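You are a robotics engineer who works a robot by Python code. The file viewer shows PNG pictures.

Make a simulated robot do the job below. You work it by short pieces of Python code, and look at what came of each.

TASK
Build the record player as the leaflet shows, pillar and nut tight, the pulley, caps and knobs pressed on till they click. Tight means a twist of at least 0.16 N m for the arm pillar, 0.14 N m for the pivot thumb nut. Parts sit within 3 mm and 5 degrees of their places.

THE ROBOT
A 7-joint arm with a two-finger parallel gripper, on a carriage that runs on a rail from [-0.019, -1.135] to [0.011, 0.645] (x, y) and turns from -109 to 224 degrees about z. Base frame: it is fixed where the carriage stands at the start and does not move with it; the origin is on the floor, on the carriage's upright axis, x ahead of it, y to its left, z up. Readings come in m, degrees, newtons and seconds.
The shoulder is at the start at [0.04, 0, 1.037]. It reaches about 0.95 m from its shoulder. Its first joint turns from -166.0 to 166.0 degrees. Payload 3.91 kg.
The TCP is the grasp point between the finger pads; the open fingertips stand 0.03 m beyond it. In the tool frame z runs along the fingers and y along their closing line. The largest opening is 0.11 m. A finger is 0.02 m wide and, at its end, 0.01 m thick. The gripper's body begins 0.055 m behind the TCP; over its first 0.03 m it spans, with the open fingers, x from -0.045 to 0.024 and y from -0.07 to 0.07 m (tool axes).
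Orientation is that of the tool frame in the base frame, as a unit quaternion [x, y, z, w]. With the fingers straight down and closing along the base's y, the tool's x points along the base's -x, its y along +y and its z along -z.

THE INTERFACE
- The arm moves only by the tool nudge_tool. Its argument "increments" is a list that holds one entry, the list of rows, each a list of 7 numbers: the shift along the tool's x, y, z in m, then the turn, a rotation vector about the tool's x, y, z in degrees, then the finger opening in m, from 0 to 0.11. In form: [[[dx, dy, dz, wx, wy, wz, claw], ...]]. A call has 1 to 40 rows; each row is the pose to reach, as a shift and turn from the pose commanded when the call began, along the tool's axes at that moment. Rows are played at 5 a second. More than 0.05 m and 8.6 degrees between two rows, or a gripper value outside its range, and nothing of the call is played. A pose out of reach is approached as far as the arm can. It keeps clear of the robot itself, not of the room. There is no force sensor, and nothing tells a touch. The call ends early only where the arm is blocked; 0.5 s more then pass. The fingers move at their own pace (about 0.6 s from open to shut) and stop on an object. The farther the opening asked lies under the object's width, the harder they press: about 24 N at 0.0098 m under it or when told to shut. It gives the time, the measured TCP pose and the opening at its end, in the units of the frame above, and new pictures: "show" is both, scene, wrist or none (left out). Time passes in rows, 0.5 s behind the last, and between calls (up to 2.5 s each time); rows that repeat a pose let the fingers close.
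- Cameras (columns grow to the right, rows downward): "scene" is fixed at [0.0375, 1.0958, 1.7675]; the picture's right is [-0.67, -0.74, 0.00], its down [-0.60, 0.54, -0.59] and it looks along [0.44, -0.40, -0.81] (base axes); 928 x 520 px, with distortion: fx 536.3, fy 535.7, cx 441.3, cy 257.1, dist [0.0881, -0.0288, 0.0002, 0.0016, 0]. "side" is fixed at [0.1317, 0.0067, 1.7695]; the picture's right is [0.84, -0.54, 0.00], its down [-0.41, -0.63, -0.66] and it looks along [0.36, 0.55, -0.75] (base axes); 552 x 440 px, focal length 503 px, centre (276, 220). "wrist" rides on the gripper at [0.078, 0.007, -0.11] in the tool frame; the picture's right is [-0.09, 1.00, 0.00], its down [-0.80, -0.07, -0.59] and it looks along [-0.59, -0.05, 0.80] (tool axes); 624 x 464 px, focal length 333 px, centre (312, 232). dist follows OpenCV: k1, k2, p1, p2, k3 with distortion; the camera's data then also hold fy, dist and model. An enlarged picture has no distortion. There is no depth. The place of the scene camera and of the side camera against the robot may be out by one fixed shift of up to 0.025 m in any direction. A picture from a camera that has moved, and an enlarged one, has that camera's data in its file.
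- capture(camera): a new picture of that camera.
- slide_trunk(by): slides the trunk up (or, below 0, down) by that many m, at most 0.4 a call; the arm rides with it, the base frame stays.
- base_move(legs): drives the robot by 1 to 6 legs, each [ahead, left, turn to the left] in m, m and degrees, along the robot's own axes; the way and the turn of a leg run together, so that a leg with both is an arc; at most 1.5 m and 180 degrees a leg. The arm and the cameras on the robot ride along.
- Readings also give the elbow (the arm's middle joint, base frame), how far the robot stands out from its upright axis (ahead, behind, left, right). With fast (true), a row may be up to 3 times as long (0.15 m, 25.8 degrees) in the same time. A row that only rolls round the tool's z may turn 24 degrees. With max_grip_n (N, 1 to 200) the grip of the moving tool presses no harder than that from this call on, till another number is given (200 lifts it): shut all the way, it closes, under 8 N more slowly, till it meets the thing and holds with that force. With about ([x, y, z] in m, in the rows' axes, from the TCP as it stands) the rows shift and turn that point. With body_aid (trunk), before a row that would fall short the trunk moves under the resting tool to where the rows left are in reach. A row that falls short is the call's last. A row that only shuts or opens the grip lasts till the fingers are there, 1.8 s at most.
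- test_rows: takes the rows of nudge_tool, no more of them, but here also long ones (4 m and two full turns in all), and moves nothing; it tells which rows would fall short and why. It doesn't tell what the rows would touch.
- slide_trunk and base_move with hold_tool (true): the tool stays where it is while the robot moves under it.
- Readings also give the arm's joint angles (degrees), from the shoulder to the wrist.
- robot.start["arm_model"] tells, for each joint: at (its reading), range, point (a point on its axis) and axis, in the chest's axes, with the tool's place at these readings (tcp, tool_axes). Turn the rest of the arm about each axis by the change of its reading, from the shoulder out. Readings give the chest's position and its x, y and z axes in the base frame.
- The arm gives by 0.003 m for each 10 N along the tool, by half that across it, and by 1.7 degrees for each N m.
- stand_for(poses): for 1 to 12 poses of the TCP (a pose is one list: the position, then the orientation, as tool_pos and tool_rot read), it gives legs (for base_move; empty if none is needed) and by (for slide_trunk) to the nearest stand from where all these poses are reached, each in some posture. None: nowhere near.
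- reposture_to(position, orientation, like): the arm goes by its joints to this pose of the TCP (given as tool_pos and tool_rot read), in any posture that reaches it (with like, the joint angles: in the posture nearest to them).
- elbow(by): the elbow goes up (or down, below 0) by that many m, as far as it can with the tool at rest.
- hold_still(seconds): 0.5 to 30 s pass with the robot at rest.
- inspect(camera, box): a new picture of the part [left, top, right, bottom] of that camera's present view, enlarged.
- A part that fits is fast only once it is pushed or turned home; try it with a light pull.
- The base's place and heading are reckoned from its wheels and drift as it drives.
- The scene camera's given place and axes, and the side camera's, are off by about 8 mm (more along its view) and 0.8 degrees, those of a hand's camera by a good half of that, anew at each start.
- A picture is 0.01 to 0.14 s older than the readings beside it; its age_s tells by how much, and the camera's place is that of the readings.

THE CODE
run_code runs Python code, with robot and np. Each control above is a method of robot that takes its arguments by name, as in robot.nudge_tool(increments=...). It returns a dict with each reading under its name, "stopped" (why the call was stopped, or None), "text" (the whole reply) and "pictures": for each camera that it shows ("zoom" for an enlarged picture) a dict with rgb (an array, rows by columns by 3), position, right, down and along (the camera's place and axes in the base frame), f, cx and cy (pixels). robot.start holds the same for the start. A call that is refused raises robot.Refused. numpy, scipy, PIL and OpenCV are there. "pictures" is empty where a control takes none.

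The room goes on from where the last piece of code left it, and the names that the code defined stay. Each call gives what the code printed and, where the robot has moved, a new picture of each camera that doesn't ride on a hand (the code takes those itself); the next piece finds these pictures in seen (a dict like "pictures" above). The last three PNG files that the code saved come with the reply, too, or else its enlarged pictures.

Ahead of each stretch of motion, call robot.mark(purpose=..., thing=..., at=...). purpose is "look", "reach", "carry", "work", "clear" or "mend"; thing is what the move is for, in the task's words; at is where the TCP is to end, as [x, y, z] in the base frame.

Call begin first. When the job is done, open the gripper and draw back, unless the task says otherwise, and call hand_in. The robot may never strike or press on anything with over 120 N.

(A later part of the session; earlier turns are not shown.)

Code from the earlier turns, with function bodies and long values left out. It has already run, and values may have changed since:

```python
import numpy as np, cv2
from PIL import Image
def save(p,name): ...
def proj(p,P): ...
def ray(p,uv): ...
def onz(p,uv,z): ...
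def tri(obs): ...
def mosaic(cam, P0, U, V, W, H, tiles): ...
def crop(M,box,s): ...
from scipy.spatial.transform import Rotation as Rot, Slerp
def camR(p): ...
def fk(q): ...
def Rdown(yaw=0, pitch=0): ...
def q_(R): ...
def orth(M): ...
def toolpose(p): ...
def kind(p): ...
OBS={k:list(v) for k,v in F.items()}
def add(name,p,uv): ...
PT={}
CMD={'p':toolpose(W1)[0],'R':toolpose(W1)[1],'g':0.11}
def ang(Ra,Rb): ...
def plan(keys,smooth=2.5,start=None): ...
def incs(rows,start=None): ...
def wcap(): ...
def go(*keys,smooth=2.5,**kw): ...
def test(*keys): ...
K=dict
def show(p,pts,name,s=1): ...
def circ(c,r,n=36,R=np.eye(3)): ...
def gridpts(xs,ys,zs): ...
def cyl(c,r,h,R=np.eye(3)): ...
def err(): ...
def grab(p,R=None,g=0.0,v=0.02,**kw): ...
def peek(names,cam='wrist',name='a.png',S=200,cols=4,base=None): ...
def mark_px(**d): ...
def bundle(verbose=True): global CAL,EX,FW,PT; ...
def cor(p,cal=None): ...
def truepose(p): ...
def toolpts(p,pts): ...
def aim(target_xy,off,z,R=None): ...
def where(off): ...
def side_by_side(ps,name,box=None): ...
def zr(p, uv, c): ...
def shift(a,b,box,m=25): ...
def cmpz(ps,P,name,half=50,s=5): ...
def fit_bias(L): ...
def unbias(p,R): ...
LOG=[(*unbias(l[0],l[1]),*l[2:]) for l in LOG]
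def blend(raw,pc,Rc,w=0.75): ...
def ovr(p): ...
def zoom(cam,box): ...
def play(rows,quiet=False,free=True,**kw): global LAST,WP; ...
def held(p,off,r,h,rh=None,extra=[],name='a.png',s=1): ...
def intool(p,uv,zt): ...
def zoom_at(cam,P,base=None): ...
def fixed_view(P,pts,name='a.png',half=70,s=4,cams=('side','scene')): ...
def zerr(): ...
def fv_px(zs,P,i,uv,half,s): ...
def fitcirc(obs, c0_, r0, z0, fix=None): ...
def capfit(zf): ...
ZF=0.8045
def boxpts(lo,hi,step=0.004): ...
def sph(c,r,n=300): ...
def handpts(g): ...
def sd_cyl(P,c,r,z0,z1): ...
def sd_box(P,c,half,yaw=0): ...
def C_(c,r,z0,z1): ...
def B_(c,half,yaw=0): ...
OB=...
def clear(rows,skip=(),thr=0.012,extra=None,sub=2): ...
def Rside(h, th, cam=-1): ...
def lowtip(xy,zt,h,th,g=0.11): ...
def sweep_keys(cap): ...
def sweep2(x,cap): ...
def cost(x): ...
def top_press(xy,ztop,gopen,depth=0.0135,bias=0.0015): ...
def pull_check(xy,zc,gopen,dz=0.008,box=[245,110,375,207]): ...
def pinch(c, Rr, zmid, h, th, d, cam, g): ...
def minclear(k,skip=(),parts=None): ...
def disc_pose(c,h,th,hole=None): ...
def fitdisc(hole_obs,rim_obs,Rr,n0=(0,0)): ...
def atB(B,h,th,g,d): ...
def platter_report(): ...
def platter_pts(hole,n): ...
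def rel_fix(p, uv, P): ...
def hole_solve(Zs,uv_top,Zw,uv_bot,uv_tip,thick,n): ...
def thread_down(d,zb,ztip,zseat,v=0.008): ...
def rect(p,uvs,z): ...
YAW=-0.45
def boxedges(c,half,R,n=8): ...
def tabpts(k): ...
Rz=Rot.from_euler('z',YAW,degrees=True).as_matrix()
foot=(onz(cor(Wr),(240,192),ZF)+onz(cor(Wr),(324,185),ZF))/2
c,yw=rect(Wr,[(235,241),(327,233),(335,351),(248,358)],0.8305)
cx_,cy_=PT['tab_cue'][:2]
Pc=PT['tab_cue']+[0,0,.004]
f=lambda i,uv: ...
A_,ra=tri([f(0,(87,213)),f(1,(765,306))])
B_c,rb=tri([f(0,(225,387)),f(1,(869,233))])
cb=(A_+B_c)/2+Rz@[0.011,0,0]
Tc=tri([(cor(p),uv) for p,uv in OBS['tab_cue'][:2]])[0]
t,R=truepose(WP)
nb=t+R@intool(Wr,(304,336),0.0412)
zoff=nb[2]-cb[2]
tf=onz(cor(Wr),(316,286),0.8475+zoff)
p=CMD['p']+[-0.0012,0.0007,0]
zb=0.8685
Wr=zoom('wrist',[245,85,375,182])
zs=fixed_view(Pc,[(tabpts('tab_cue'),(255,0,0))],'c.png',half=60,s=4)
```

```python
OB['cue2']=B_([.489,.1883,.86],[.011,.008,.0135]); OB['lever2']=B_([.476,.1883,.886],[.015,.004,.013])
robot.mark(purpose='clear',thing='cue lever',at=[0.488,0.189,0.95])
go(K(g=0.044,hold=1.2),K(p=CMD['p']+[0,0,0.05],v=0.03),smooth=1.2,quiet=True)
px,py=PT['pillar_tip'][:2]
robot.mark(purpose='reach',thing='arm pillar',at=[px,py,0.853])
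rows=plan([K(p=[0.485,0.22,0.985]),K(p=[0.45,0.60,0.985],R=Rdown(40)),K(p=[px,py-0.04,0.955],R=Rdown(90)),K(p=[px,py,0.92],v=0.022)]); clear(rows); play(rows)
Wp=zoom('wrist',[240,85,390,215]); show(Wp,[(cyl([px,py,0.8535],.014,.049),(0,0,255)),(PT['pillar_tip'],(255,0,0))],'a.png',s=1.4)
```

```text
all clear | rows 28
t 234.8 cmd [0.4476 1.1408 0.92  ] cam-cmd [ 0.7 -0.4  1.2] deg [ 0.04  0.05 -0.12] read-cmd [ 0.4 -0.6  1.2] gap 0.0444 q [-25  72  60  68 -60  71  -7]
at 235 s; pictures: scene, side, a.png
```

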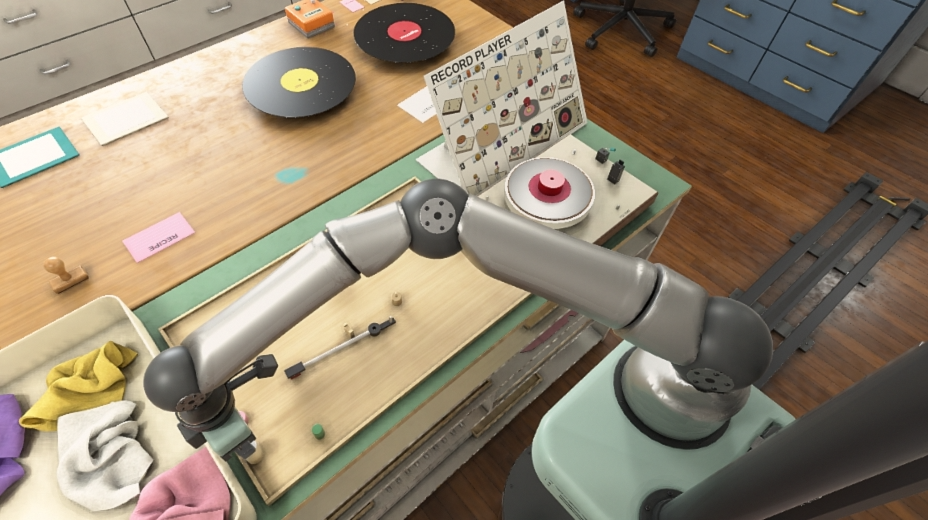

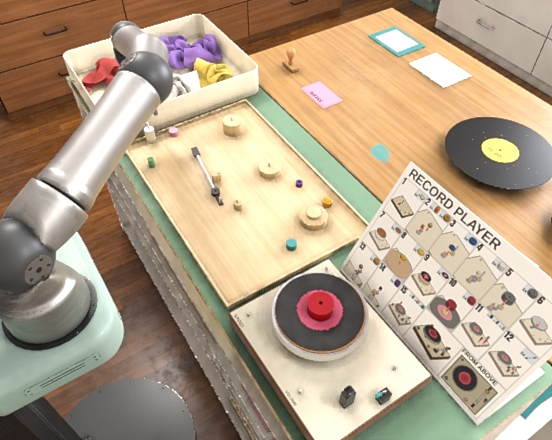

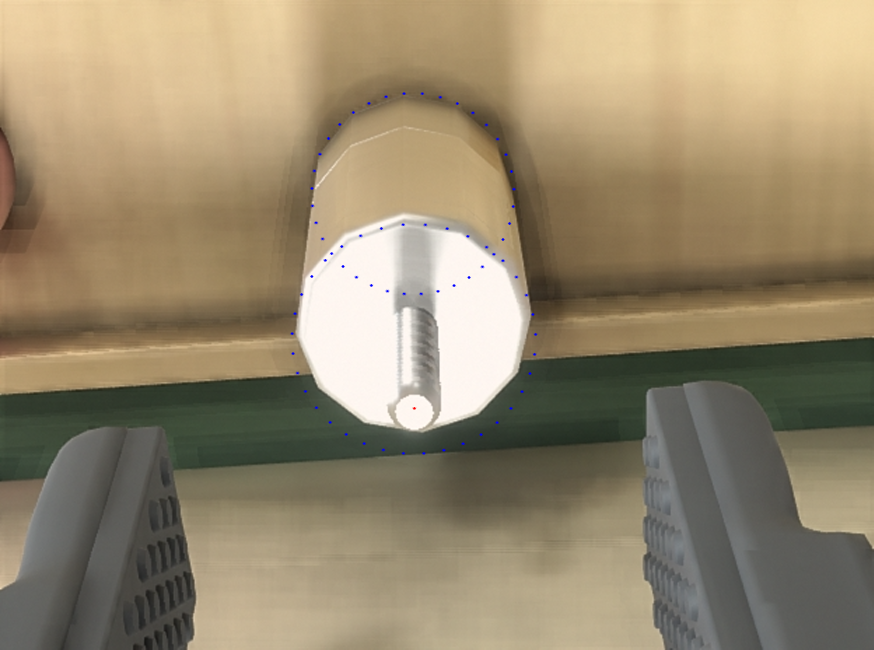

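```python
b=onz(cor(Wp),(414/1.4,412/1.4),PT['pillar_tip'][2]); p=aim(b,[0,0,0.05],0.851); print(b,p)
rows=plan([K(p=[p[0],p[1],0.89],R=Rdown(105),v=0.02),K(p=[p[0],p[1],0.851],v=0.016)],smooth=1.5); clear(rows,skip=['pillar','pillarstud'])
play(rows+[(rows[-1][0],rows[-1][1],0.0)])
for k in ('pillar','pillarstud'): OB.pop(k)
ux,uy=PT['stud'][:2]
robot.mark(purpose='carry',thing='arm pillar',at=[ux,uy,0.90])
keys=[K(p=[p[0],p[1]-0.003,0.90],v=0.025),K(p=[0.46,1.05,0.975],R=Rdown(108)),K(p=[0.51,0.58,0.995],R=Rdown(128)),K(p=[ux,uy+0.06,0.99],R=Rdown(145)),K(p=[ux,uy,0.965]),K(p=[ux,uy,0.93],v=0.015),K(p=[ux,uy,0.9165],v=0.005)]
rows=plan(keys); clear(rows,thr=0.025); tx=robot.test_rows(increments=incs(rows))['text']; print(tx)
if 'every row' in tx:
    play(rows)
    Wp=zoom('wrist',[235,85,385,295]); held(Wp,[0,0,0.002],0.0137,0.0445,s=1.4,extra=[(cyl(PT['stud'],.003,.012),(255,0,0)),(where([0,0,-0.019]),(0,255,0))])
    Pc=PT['stud']+[0,0,.012]; c=where([0,0,0.002]); zs=fixed_view(Pc,[(cyl(c,.0137,.0445),(0,0,255)),(PT['stud'],(255,0,0))],'c.png',half=75,s=4)
```

```text
[0.4476 1.1413 0.8701] [0.4475 1.1414 0.8507]
f-/rimL 10.0@5 | rows 6
t 236.9 cmd [0.4475 1.1414 0.851 ] cam-cmd [-0.9  0.8 -1.3] deg [-0.17  0.28 -0.22] read-cmd [-0.5  0.2 -1.1] gap 0.0273 q [-26  78  58  66 -65  67 -21]
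f-/rimL 15.5@0; f+/rimL 16.1@0; body/basket 21.5@0; f+/floor 21.9@0; f-/floor 21.9@0; box/basket 24.4@0 | rows 33
every row is in reach
t 243.8 cmd [0.544  0.2197 0.9165] cam-cmd [ 0.4  0.8 -0.1] deg [-0.21  0.2  -0.21] read-cmd [0.4 1.  0.6] gap 0.0273 q [  72   76   69   75  -70   74 -148]
at 244 s; pictures: scene, side, a.png, c.png
```

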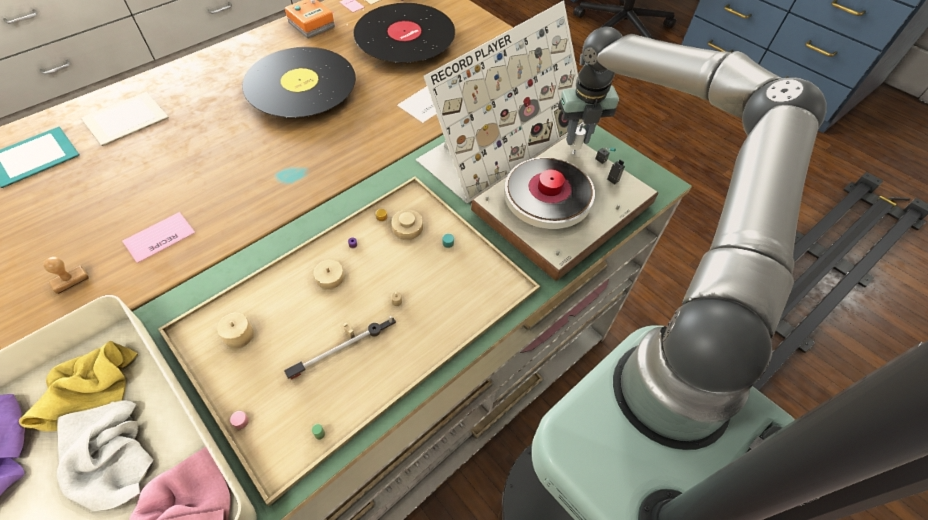

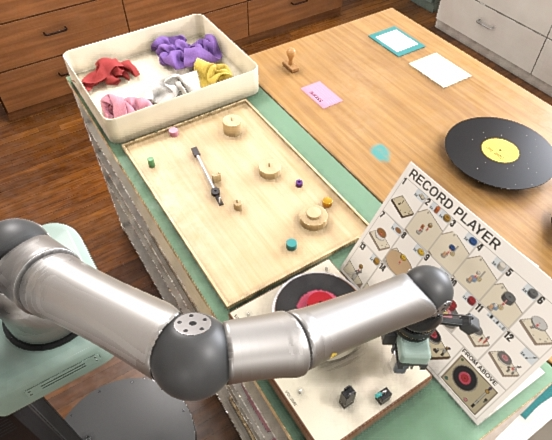

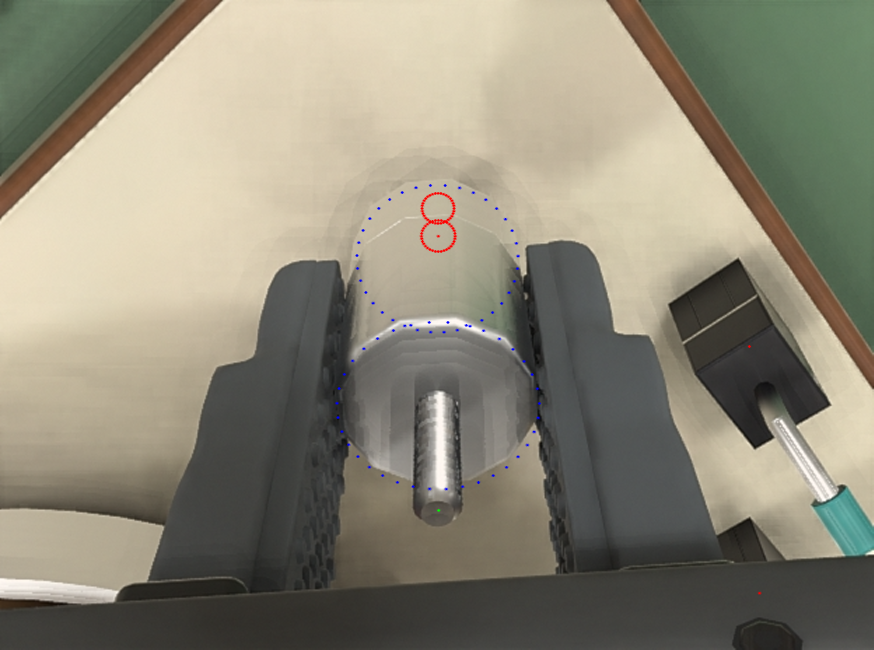

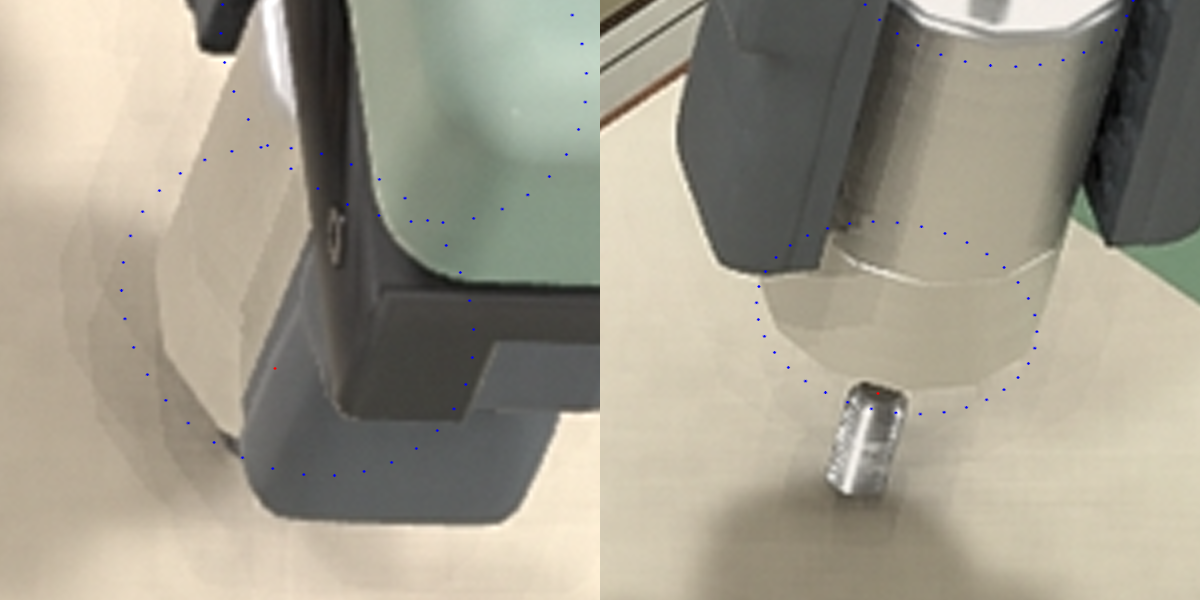

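```python
a=onz(cor(Wp),(668/1.4,304/1.4),0.848); b=onz(cor(Wp),(738/1.4,259/1.4),0.848); print(a,b,'mid',(a+b)/2,'expected',[0.4888+0.011,0.1882])
Sp=zoom_at('scene',where([0,0,0.005])); Dp=zoom_at('side',where([0,0,0.03]))
best=[]
for off in ([0,0,0],[0.0022,-0.0016,0]):
    c=where([0,0,0.002])+off; ang0=np.radians(145+15+np.arange(12)*30); V=np.stack([np.cos(ang0),np.sin(ang0),0*ang0],1)*0.0143
    best.append((np.vstack([c+V,c+V-[0,0,.0445],c+[0,0,.021]]),(0,0,255) if not any(off) else (255,0,0)))
Pc2=where([0,0,0.018]); zs=fixed_view(Pc2,best,'c.png',half=100,s=3)
```

```text
[0.499  0.1974 0.848 ] [0.4987 0.1817 0.848 ] mid [0.4988 0.1896 0.848 ] expected [0.4998, 0.1882]
at 244 s; pictures: c.png
```

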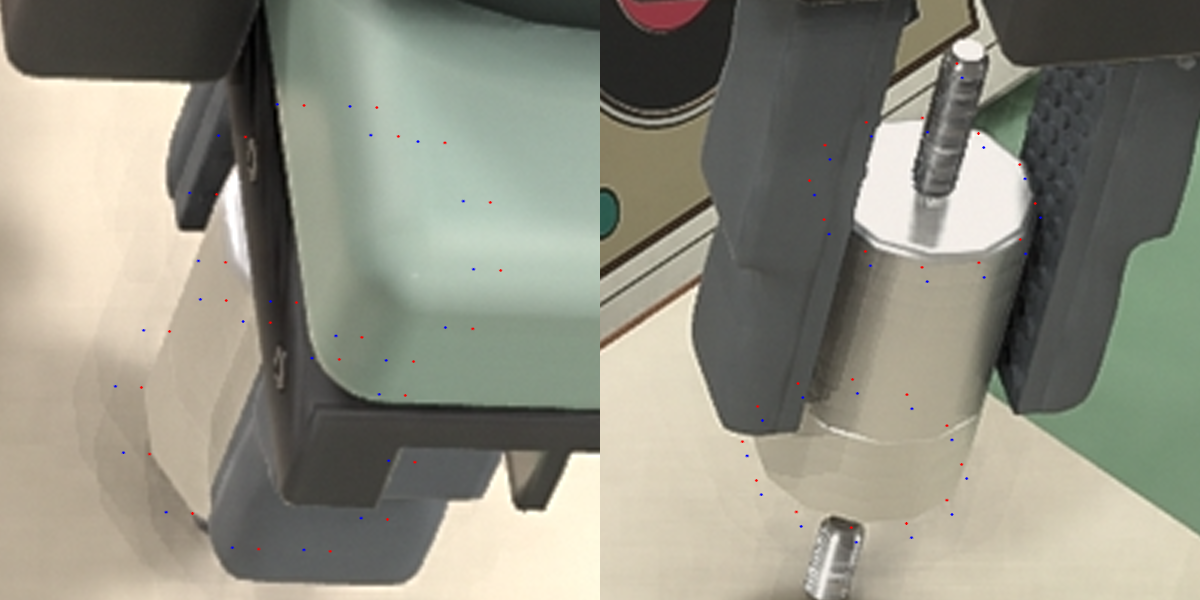

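```python
go(K(p=CMD['p']+[-0.0017,0.0023,-0.008],v=0.002),smooth=1)
Wp=zoom('wrist',[235,85,385,295]); save(Wp,'a.png')
ang0=np.radians(145+15+np.arange(12)*30); V=np.stack([np.cos(ang0),np.sin(ang0),0*ang0],1)*0.0141
Tst=tri([(cor(p),uv) for p,uv in OBS['stud'][1:3]])[0]; print(Tst)
c=np.array([Tst[0],Tst[1],CMD['p'][2]-0.0465+0.0005])
Pc2=c+[0,0,0.028]; zs=fixed_view(Pc2,[(np.vstack([c+V,c+V+[0,0,.0445],c+[0,0,.0655]]),(255,0,0))],'c.png',half=100,s=3)
```

```text
t 245.1 cmd [0.5423 0.222  0.9085] cam-cmd [0.5 0.5 1. ] deg [-0.16  0.17 -0.11] read-cmd [0.5 0.  0.4] gap 0.0273 q [  73   77   70   75  -72   75 -147]
[0.544  0.2196 0.8595]
at 245 s; pictures: scene, side, a.png, c.png
```

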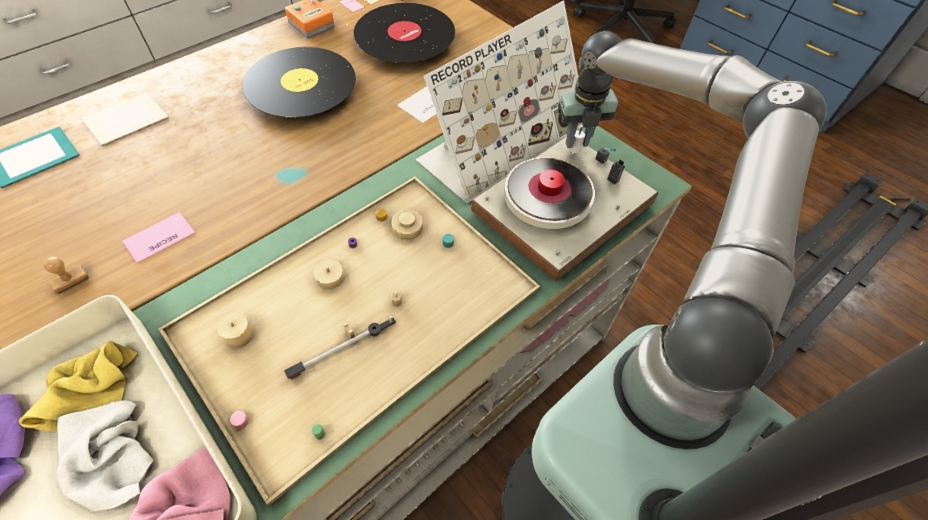

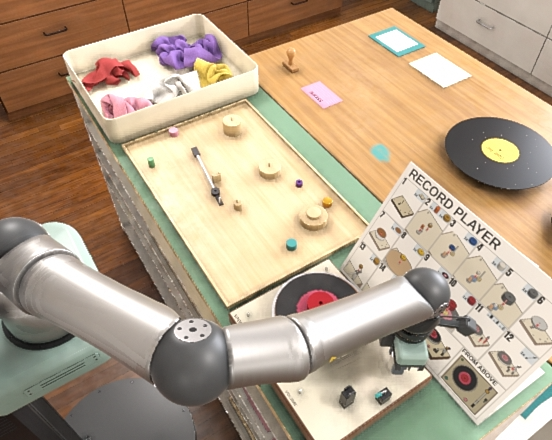

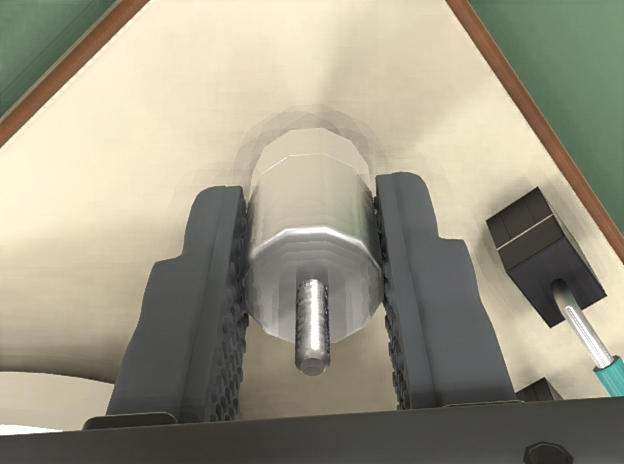

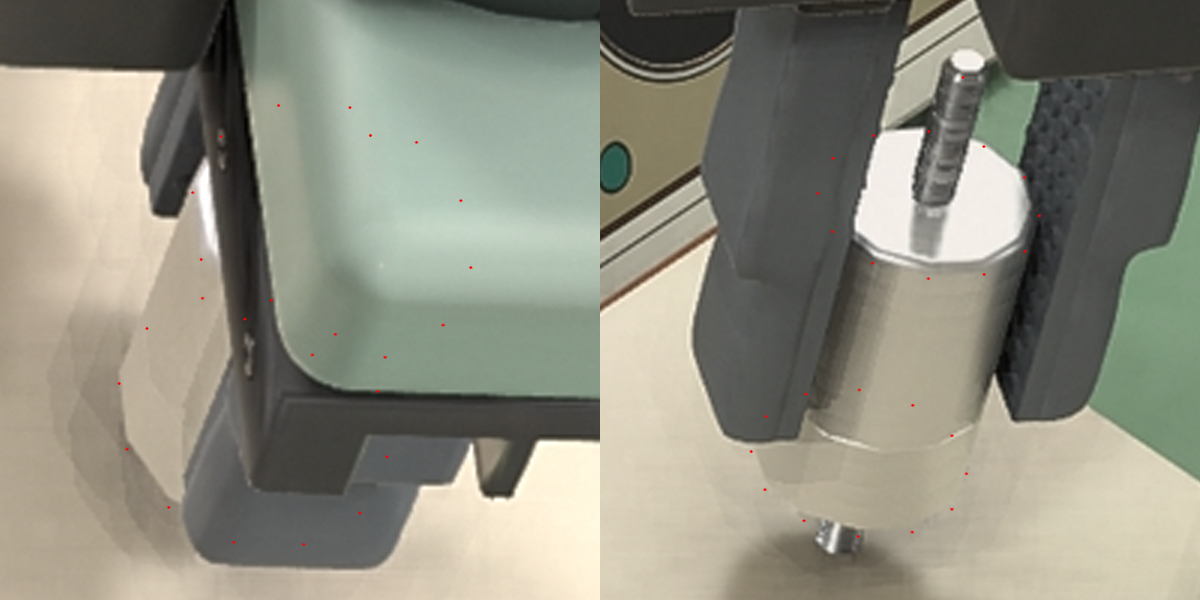

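```python
go(K(p=CMD['p']+[0,0.0003,-0.009],v=0.002),smooth=1,free=False)
def tip_z(cam='scene',name='c.png',zb=None):
    c=np.array([Tst[0],Tst[1],zb if zb else CMD['p'][2]-0.0453])
    return fixed_view(c+[0,0,0.03],[(np.vstack([circ(c,.014,24),circ(c+[0,0,.046],.014,24),c+[0,0,.0665]]),(255,0,0))],name,half=100,s=3)
zs=tip_z()
```

```text
t 246.4 cmd [0.5423 0.2223 0.8995] cam-cmd [-1.1  0.5  6.3] deg [-0.33 -0.02 -0.28] read-cmd [-1.2 -0.7  5.2] gap 0.0273 q [  73   77   70   76  -72   74 -147]
at 246 s; pictures: scene, side, c.png
```

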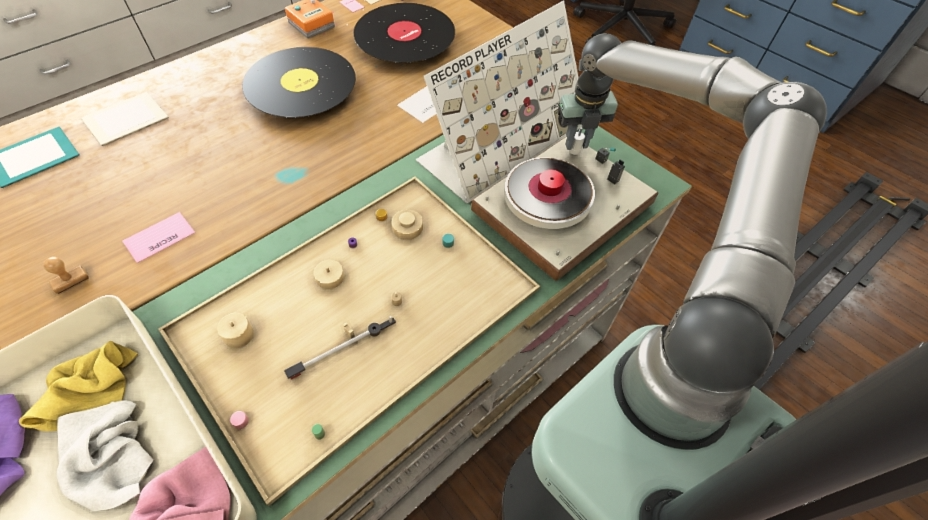

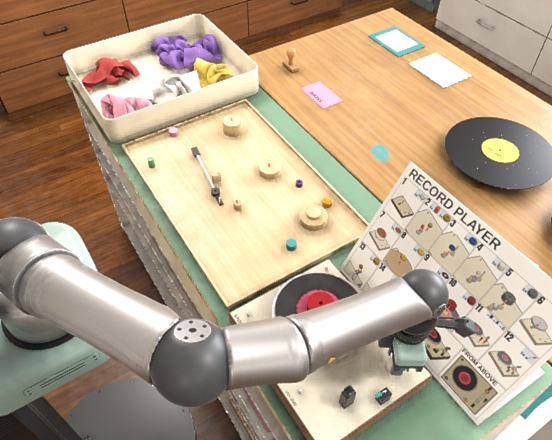

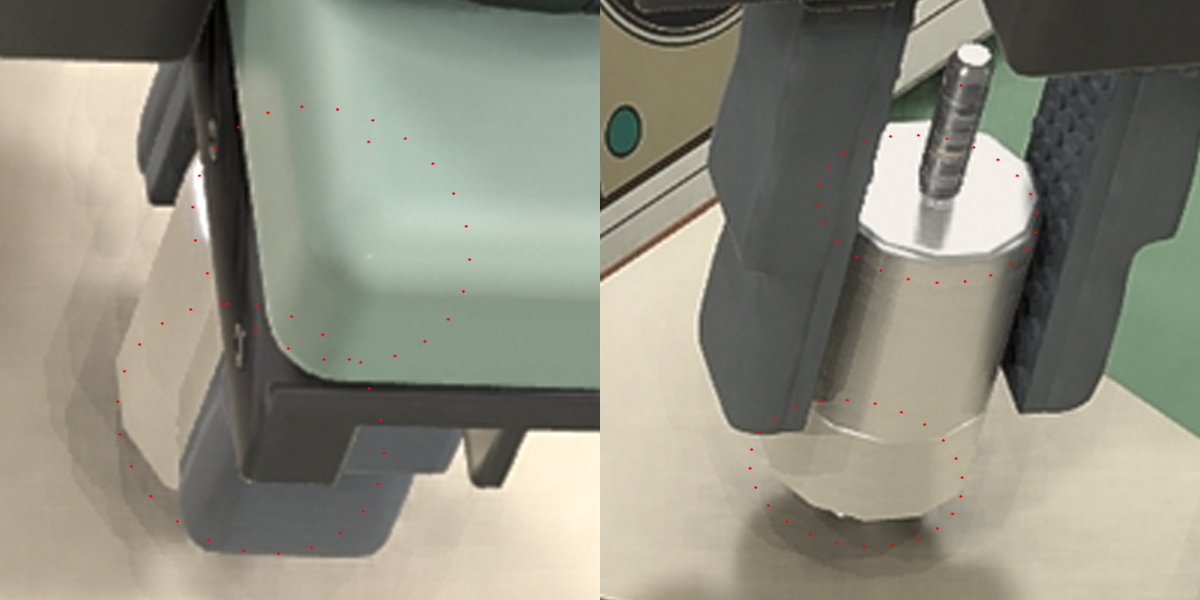

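```python
def yaw_of(R): return np.degrees(np.arctan2(-R[1,0],-R[0,0]))
def screw_rows(axis_xy,delta,y0,y1,z0,z1,g,step=15):
    n=max(1,int(np.ceil(abs(y1-y0)/step))); rows=[]
    fs=np.arange(1,n+1)/n
    for f in fs:
        R=Rdown(y0+(y1-y0)*f); o=R@np.array([delta[0],delta[1],0])
        rows.append((np.array([axis_xy[0]-o[0],axis_xy[1]-o[1],z0+(z1-z0)*f]),R,g))
    return rows
def incs(rows,start=None):
    s=start or CMD; out=[]; prev=np.zeros(3)
    for p,R,g in rows:
        rv=Rot.from_matrix(s['R'].T@R).as_rotvec(); a=np.linalg.norm(rv)
        if a>1e-6:
            c=[rv+k*2*np.pi*rv/a for k in (0,-1,1)]; rv=min(c,key=lambda v:np.linalg.norm(v-prev))
        prev=rv; out.append([float(x) for x in (*(s['R'].T@(p-s['p'])),*np.degrees(rv),g)])
    return [out]
DEL=[0.0007,0]; AX=(CMD['p']+CMD['R']@[*DEL,0])[:2]+[0.0002,0]
Sref=zs[1]
robot.mark(purpose='work',thing='arm pillar',at=[float(AX[0]),float(AX[1]),0.895])
rows=[(CMD['p']+[0,0,0.0028],CMD['R'],0.0)]+screw_rows(AX,DEL,145,55,0.9023,0.9018,0.0,step=7.5)
play(rows,free=False)
zs=tip_z(zb=0.8592)
```

```text
t 249.4 cmd [0.5435 0.2224 0.9018] cam-cmd [ 1.3 -0.4  0.2] deg [ 0.01 -0.01 -0.13] read-cmd [ 1.2 -0.   1.1] gap 0.0273 q [ 70  72  61  75 -63  68 -60]
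at 249 s; pictures: scene, side, c.png
```

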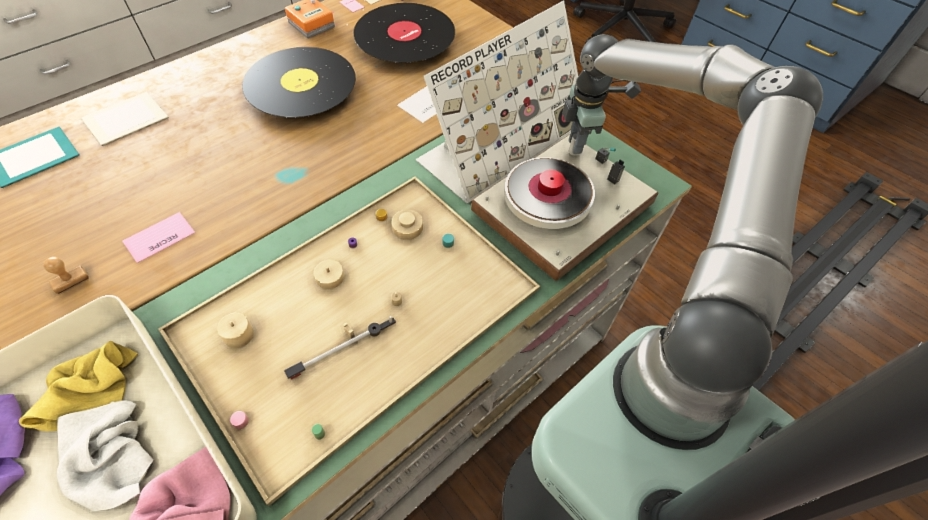

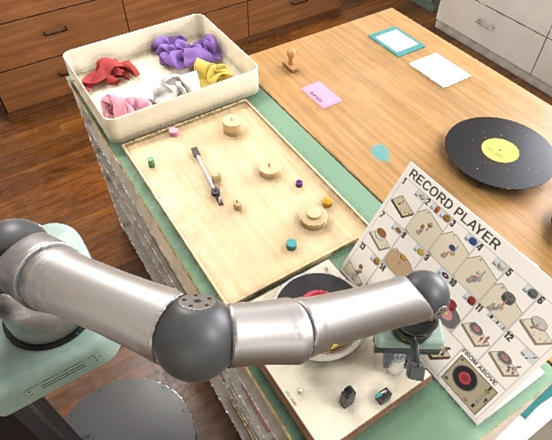

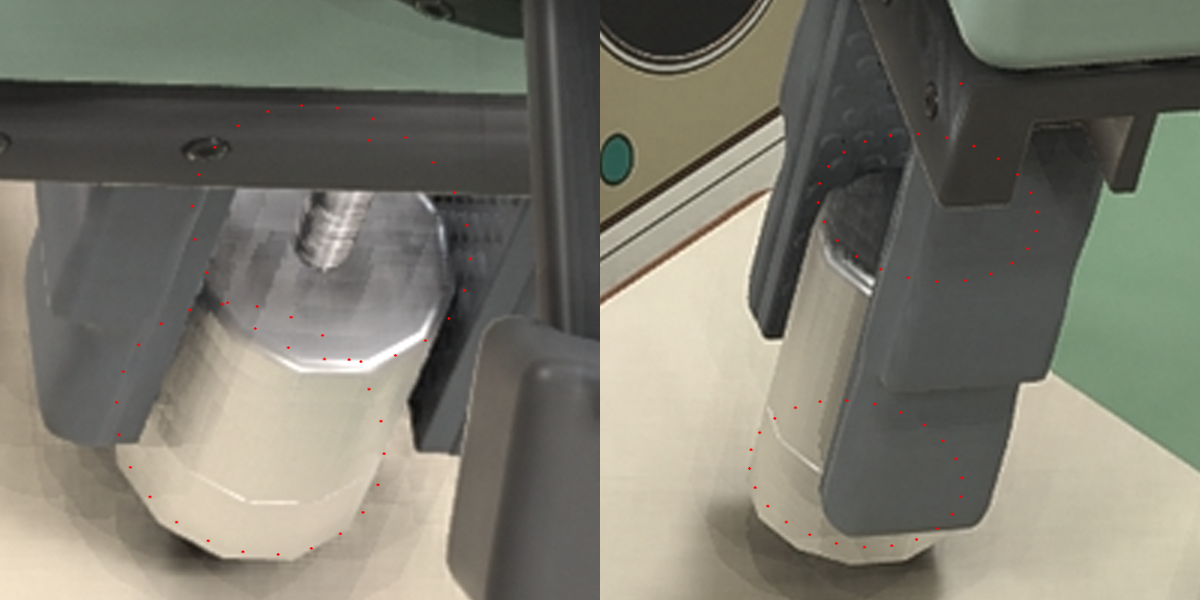

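```python
go(K(p=CMD['p']+[0,0,-0.006],v=0.002),smooth=1,free=False)
zs=tip_z(zb=0.852)
```

```text
t 250.2 cmd [0.5435 0.2224 0.8958] cam-cmd [ 2.3 -0.5  2.1] deg [ 0.03 -0.04  0.05] read-cmd [ 1.4 -1.4  2.5] gap 0.0273 q [ 69  72  60  75 -63  68 -60]
at 250 s; pictures: scene, side, c.png
```

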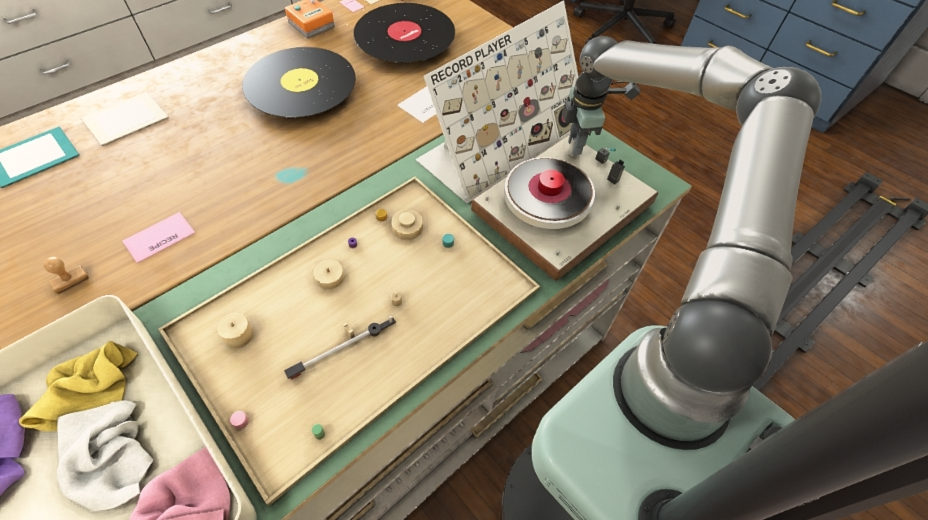

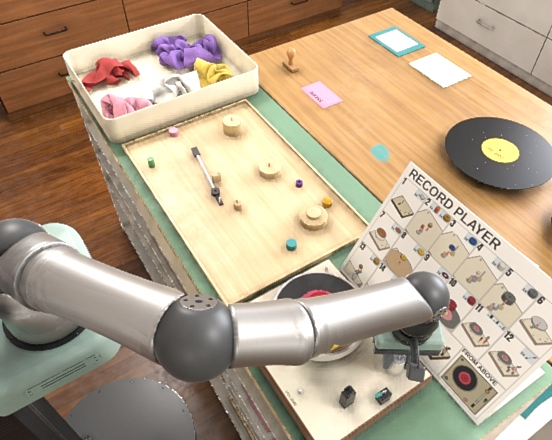

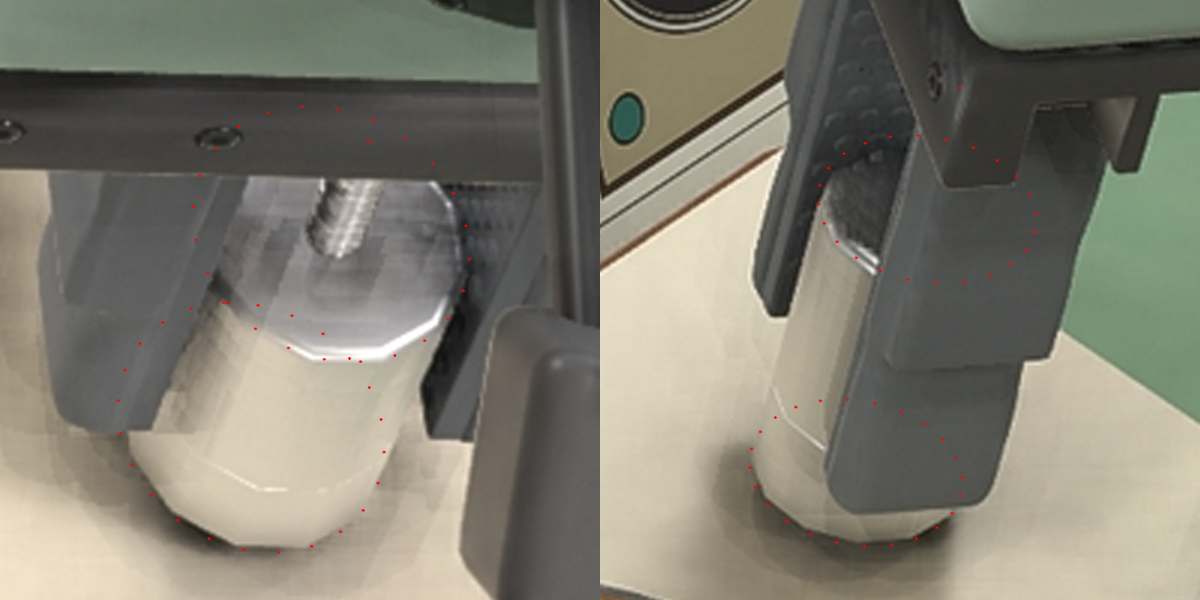

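```python
rows=screw_rows(AX+[0.0003,-0.0003],DEL,55,-170,0.8958,0.8936,0.0,step=15)
clear([(p,R,0.0273) for p,R,g in rows[::3]],thr=0.02)
play(rows,free=False)
zs=tip_z(zb=0.850)
```

```text
f+/stud 9.8@4; f-/stud 10.5@1; f+/plinth 16.4@4; f-/plinth 16.4@4 | rows 5
t 253.6 cmd [0.5427 0.2214 0.8936] cam-cmd [-0.8 -1.3  3.6] deg [0.01 0.09 0.  ] read-cmd [-1.  -1.   3.9] gap 0.0273 q [ 52  58  24  75 -26  52 147]
at 254 s; pictures: scene, side, c.png
```

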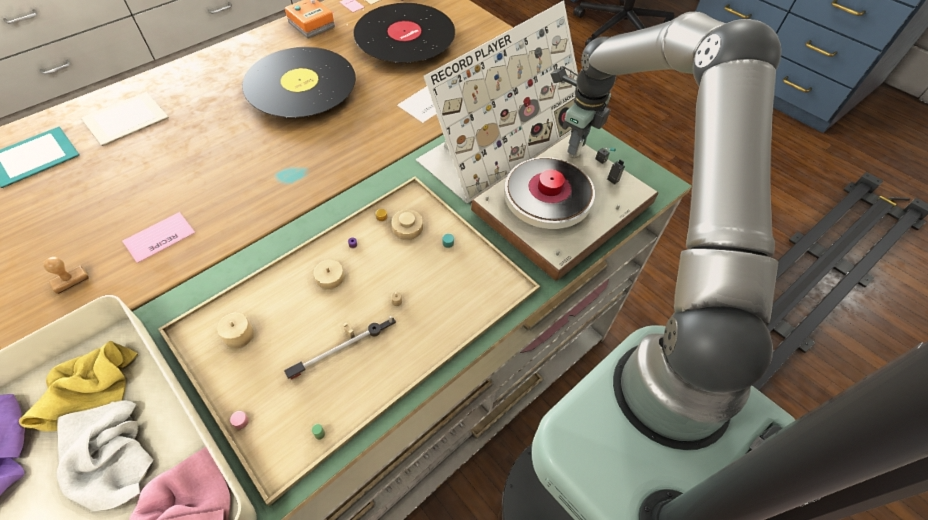

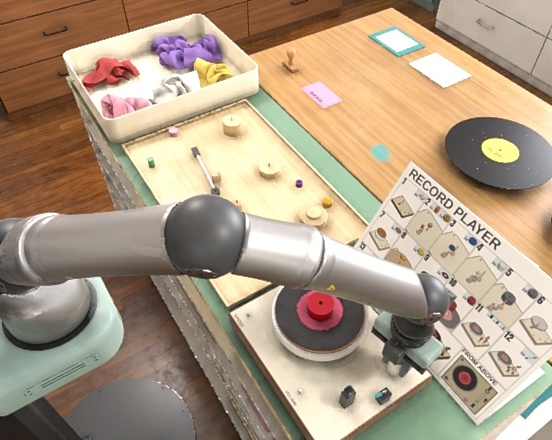

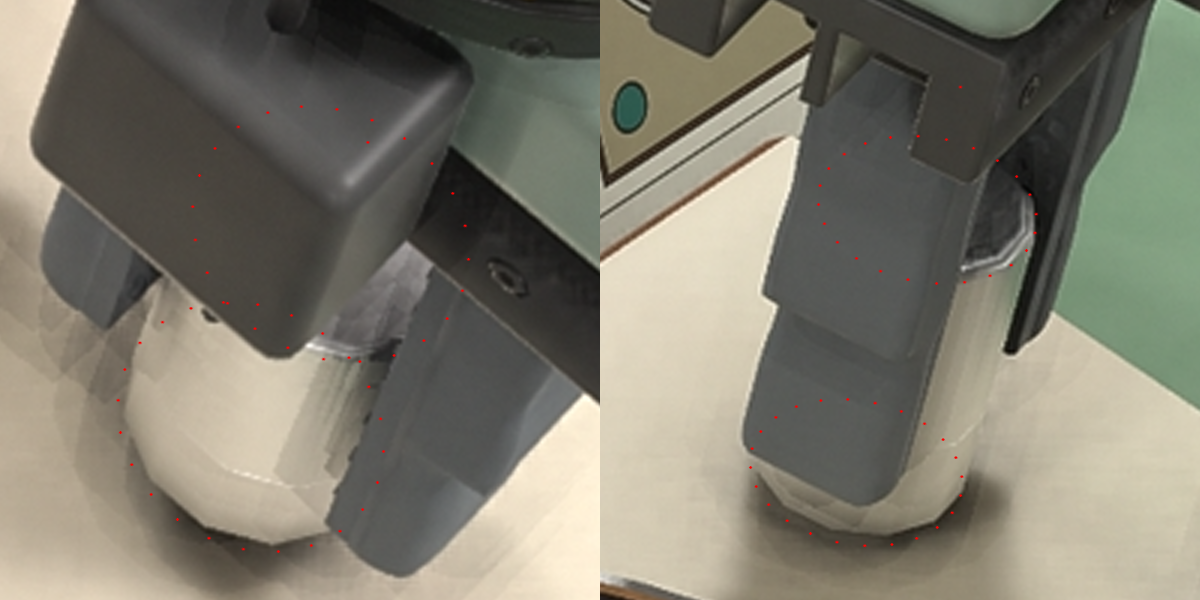

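```python
AX=np.array([0.5437,0.2200]); DEL=[0,0]
def stroke(ycur,ystart,yend,z0,z1,gopen,grip=200,step=18,back=22):
    rows=[(CMD['p'],CMD['R'],gopen)]*2+screw_rows(AX,DEL,ycur,ystart,z0,z0,gopen,step=back)
    rows+=[(rows[-1][0],rows[-1][1],0.0)]
    play(rows,quiet=True,max_grip_n=grip)
    print('gap',LAST['finger_gap'],'z',round(LOG[-1][2][2],4),round(LOG[-1][4][2],4),'q7',LAST['joint angles'][6])
    play(screw_rows(AX,DEL,ystart,yend,z0-0.0005,z1,0.0,step=step),free=False)
stroke(-170,160,-170,0.8965,0.8938,0.037)
zs=tip_z(zb=0.850)
```

```text
Traceback (most recent call last):
  File "code119", line 8, in <module>
    stroke(-170,160,-170,0.8965,0.8938,0.037)
    ~~~~~~^^^^^^^^^^^^^^^^^^^^^^^^^^^^^^^^^^^
  File "code119", line 5, in stroke
    play(rows,quiet=True,max_grip_n=grip)
    ~~~~^^^^^^^^^^^^^^^^^^^^^^^^^^^^^^^^^
  File "code45", line 24, in play
    r=robot.nudge_tool(increments=incs(part),**kw); LAST=r
Refused: row 3 steps farther than a row can; nothing moved
at 254 s; pictures: scene, side
```

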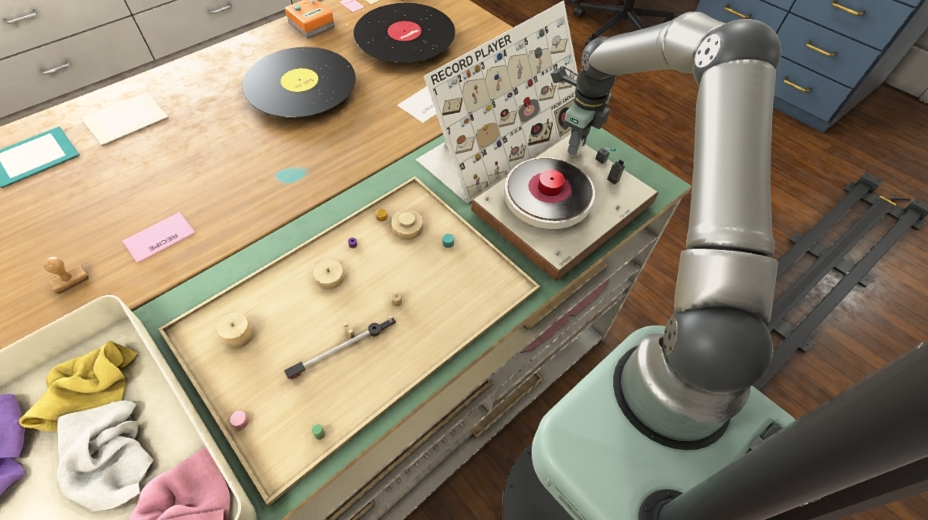

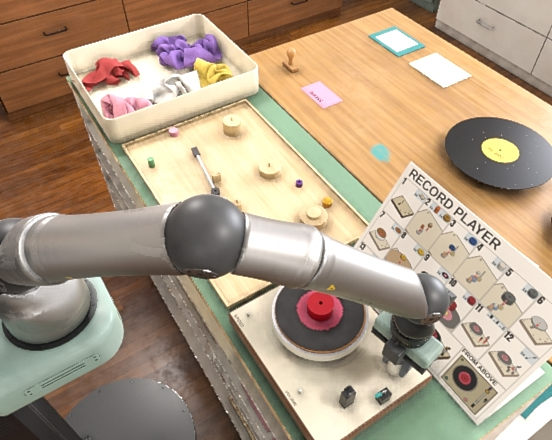

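```python
import inspect as _i
def stroke(ycur,ystart,yend,z0,z1,gopen,grip=200,step=15,back=22):
    R=CMD['R']
    p0=np.array([AX[0],AX[1],z0])
    rows=[(CMD['p'],R,gopen),(p0,R,gopen)]+screw_rows(AX,DEL,ycur,ystart,z0,z0,gopen,step=back)
    rows+=[(rows[-1][0],rows[-1][1],0.0)]
    play(rows,quiet=True,max_grip_n=grip)
    print('gap',LAST['finger_gap'],'z',round(LOG[-1][2][2],4),round(LOG[-1][4][2],4),'q7',LAST['joint angles'][6])
    play(screw_rows(AX,DEL,ystart,yend,z0-0.0005,z1,0.0,step=step),free=False)
robot.mark(purpose='work',thing='arm pillar',at=[float(AX[0]),float(AX[1]),0.894])
stroke(-170,160,-170,0.8965,0.8938,0.037)
zs=tip_z(zb=0.850)
```

```text
gap 0.0273 z 0.896 0.8966 q7 -162.3
t 262.9 cmd [0.5437 0.22   0.8938] cam-cmd [-0.6 -1.5  1.1] deg [-0.09  0.14  0.03] read-cmd [-1.1  0.6  1.8] gap 0.0273 q [ 53  59  25  75 -27  52 147]
at 263 s; pictures: scene, side, c.png
```

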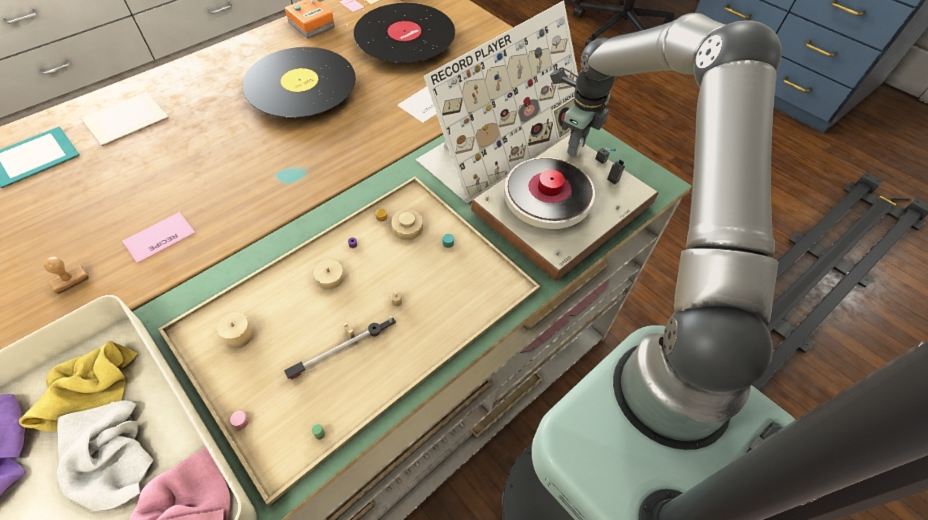

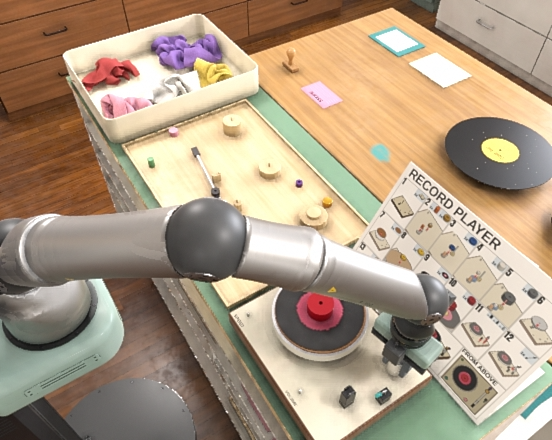

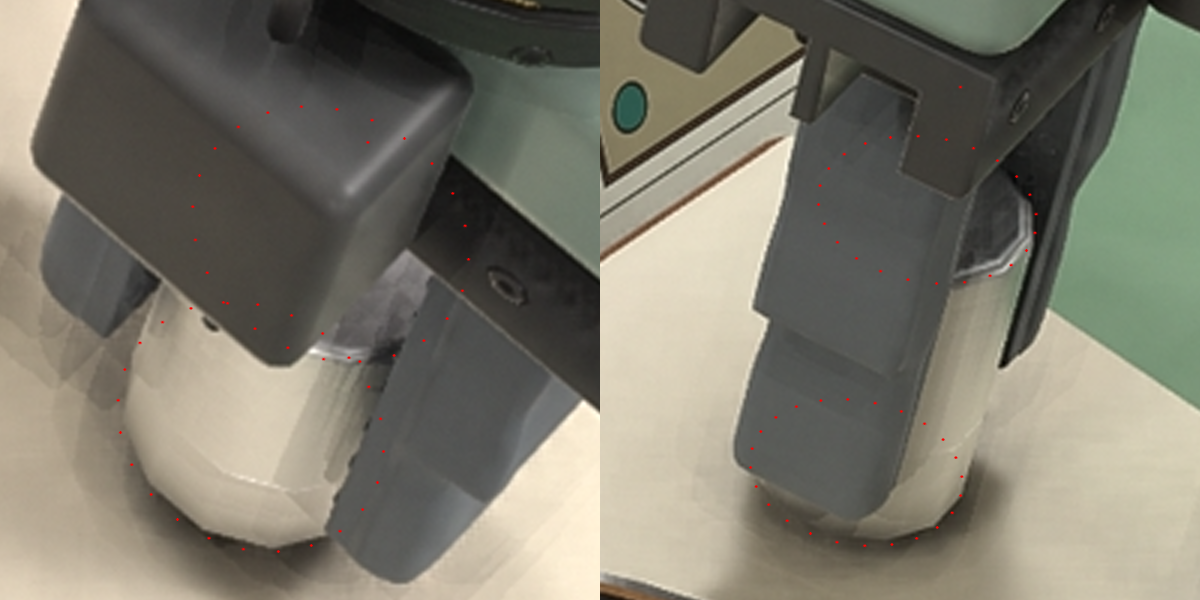

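```python
zprev=zs
stroke(-170,160,-170,0.895,0.8925,0.037)
zs=tip_z(zb=0.850)
```

```text
gap 0.0273 z 0.8963 0.8966 q7 -162.4
t 272.4 cmd [0.5437 0.22   0.8925] cam-cmd [1.2 2.  1.5] deg [-0.15  0.31 -0.36] read-cmd [1.5 0.7 2.4] gap 0.0269 q [ 53  59  24  74 -27  52 148]
at 272 s; pictures: scene, side, c.png
```

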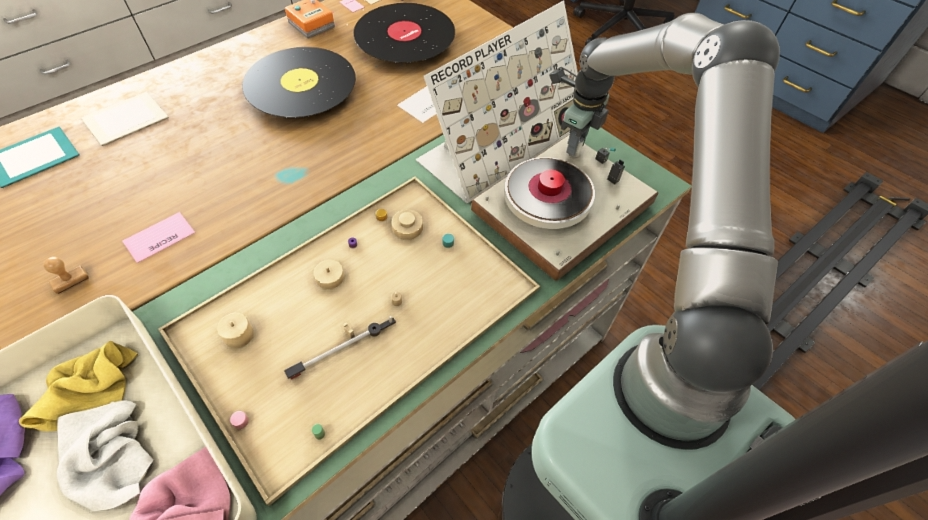

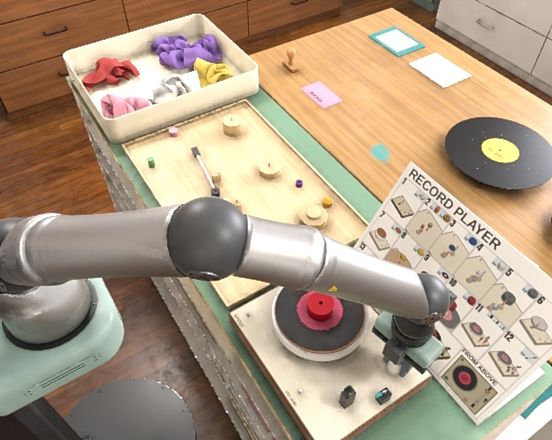

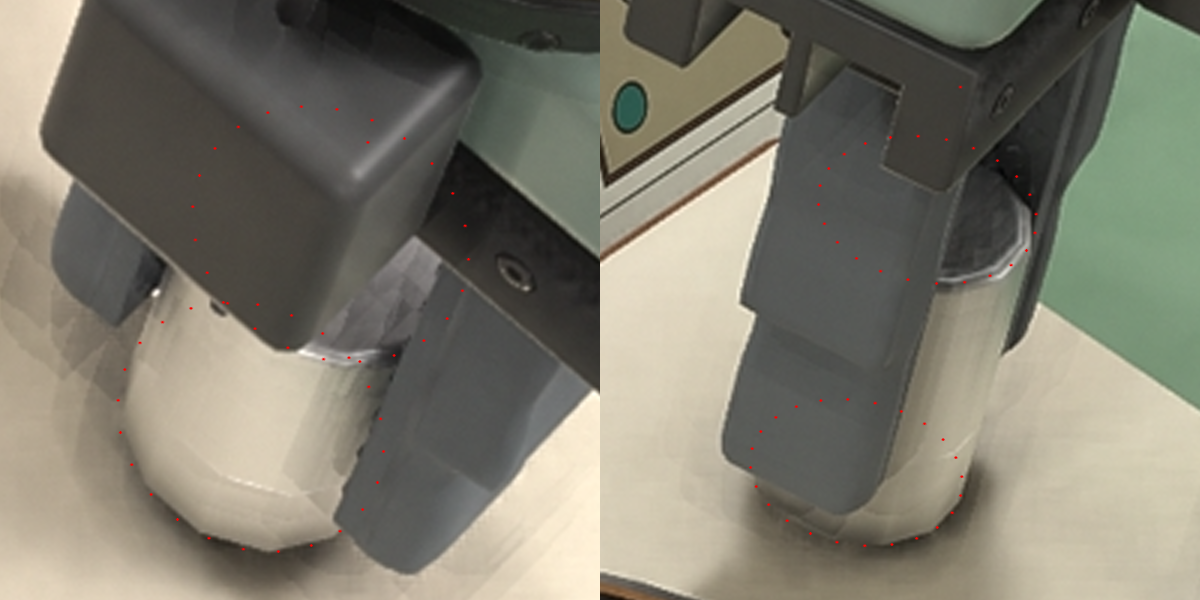

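```python
z1s=zs
play(screw_rows(AX,DEL,-170,-185,0.8925,0.8925,0.0,step=7.5),free=False)
zs=tip_z(zb=0.850)
def cropz(z,P,half=100,s=3):
    im=cv2.resize(np.ascontiguousarray(z['rgb']),None,fx=s,fy=s,interpolation=cv2.INTER_CUBIC); u,v=proj(cor(z),P)[0]*s
    return np.array(Image.fromarray(im).crop((int(u-half*s),int(v-half*s),int(u+half*s),int(v+half*s))))
c=np.array([Tst[0],Tst[1],0.858])
Image.fromarray(np.vstack([np.hstack([cropz(z[i],c,60,4) for z in (zprev,z1s,zs)]) for i in (0,1)])).save('b.png')
```

```text
t 273.1 cmd [0.5437 0.22   0.8925] cam-cmd [ 0.8 -0.   2.4] deg [-0.12  0.07 -0.24] read-cmd [1.4 0.5 2.4] gap 0.0269 q [ 51  58  22  75 -24  52 161]
at 273 s; pictures: scene, side, c.png, b.png
```

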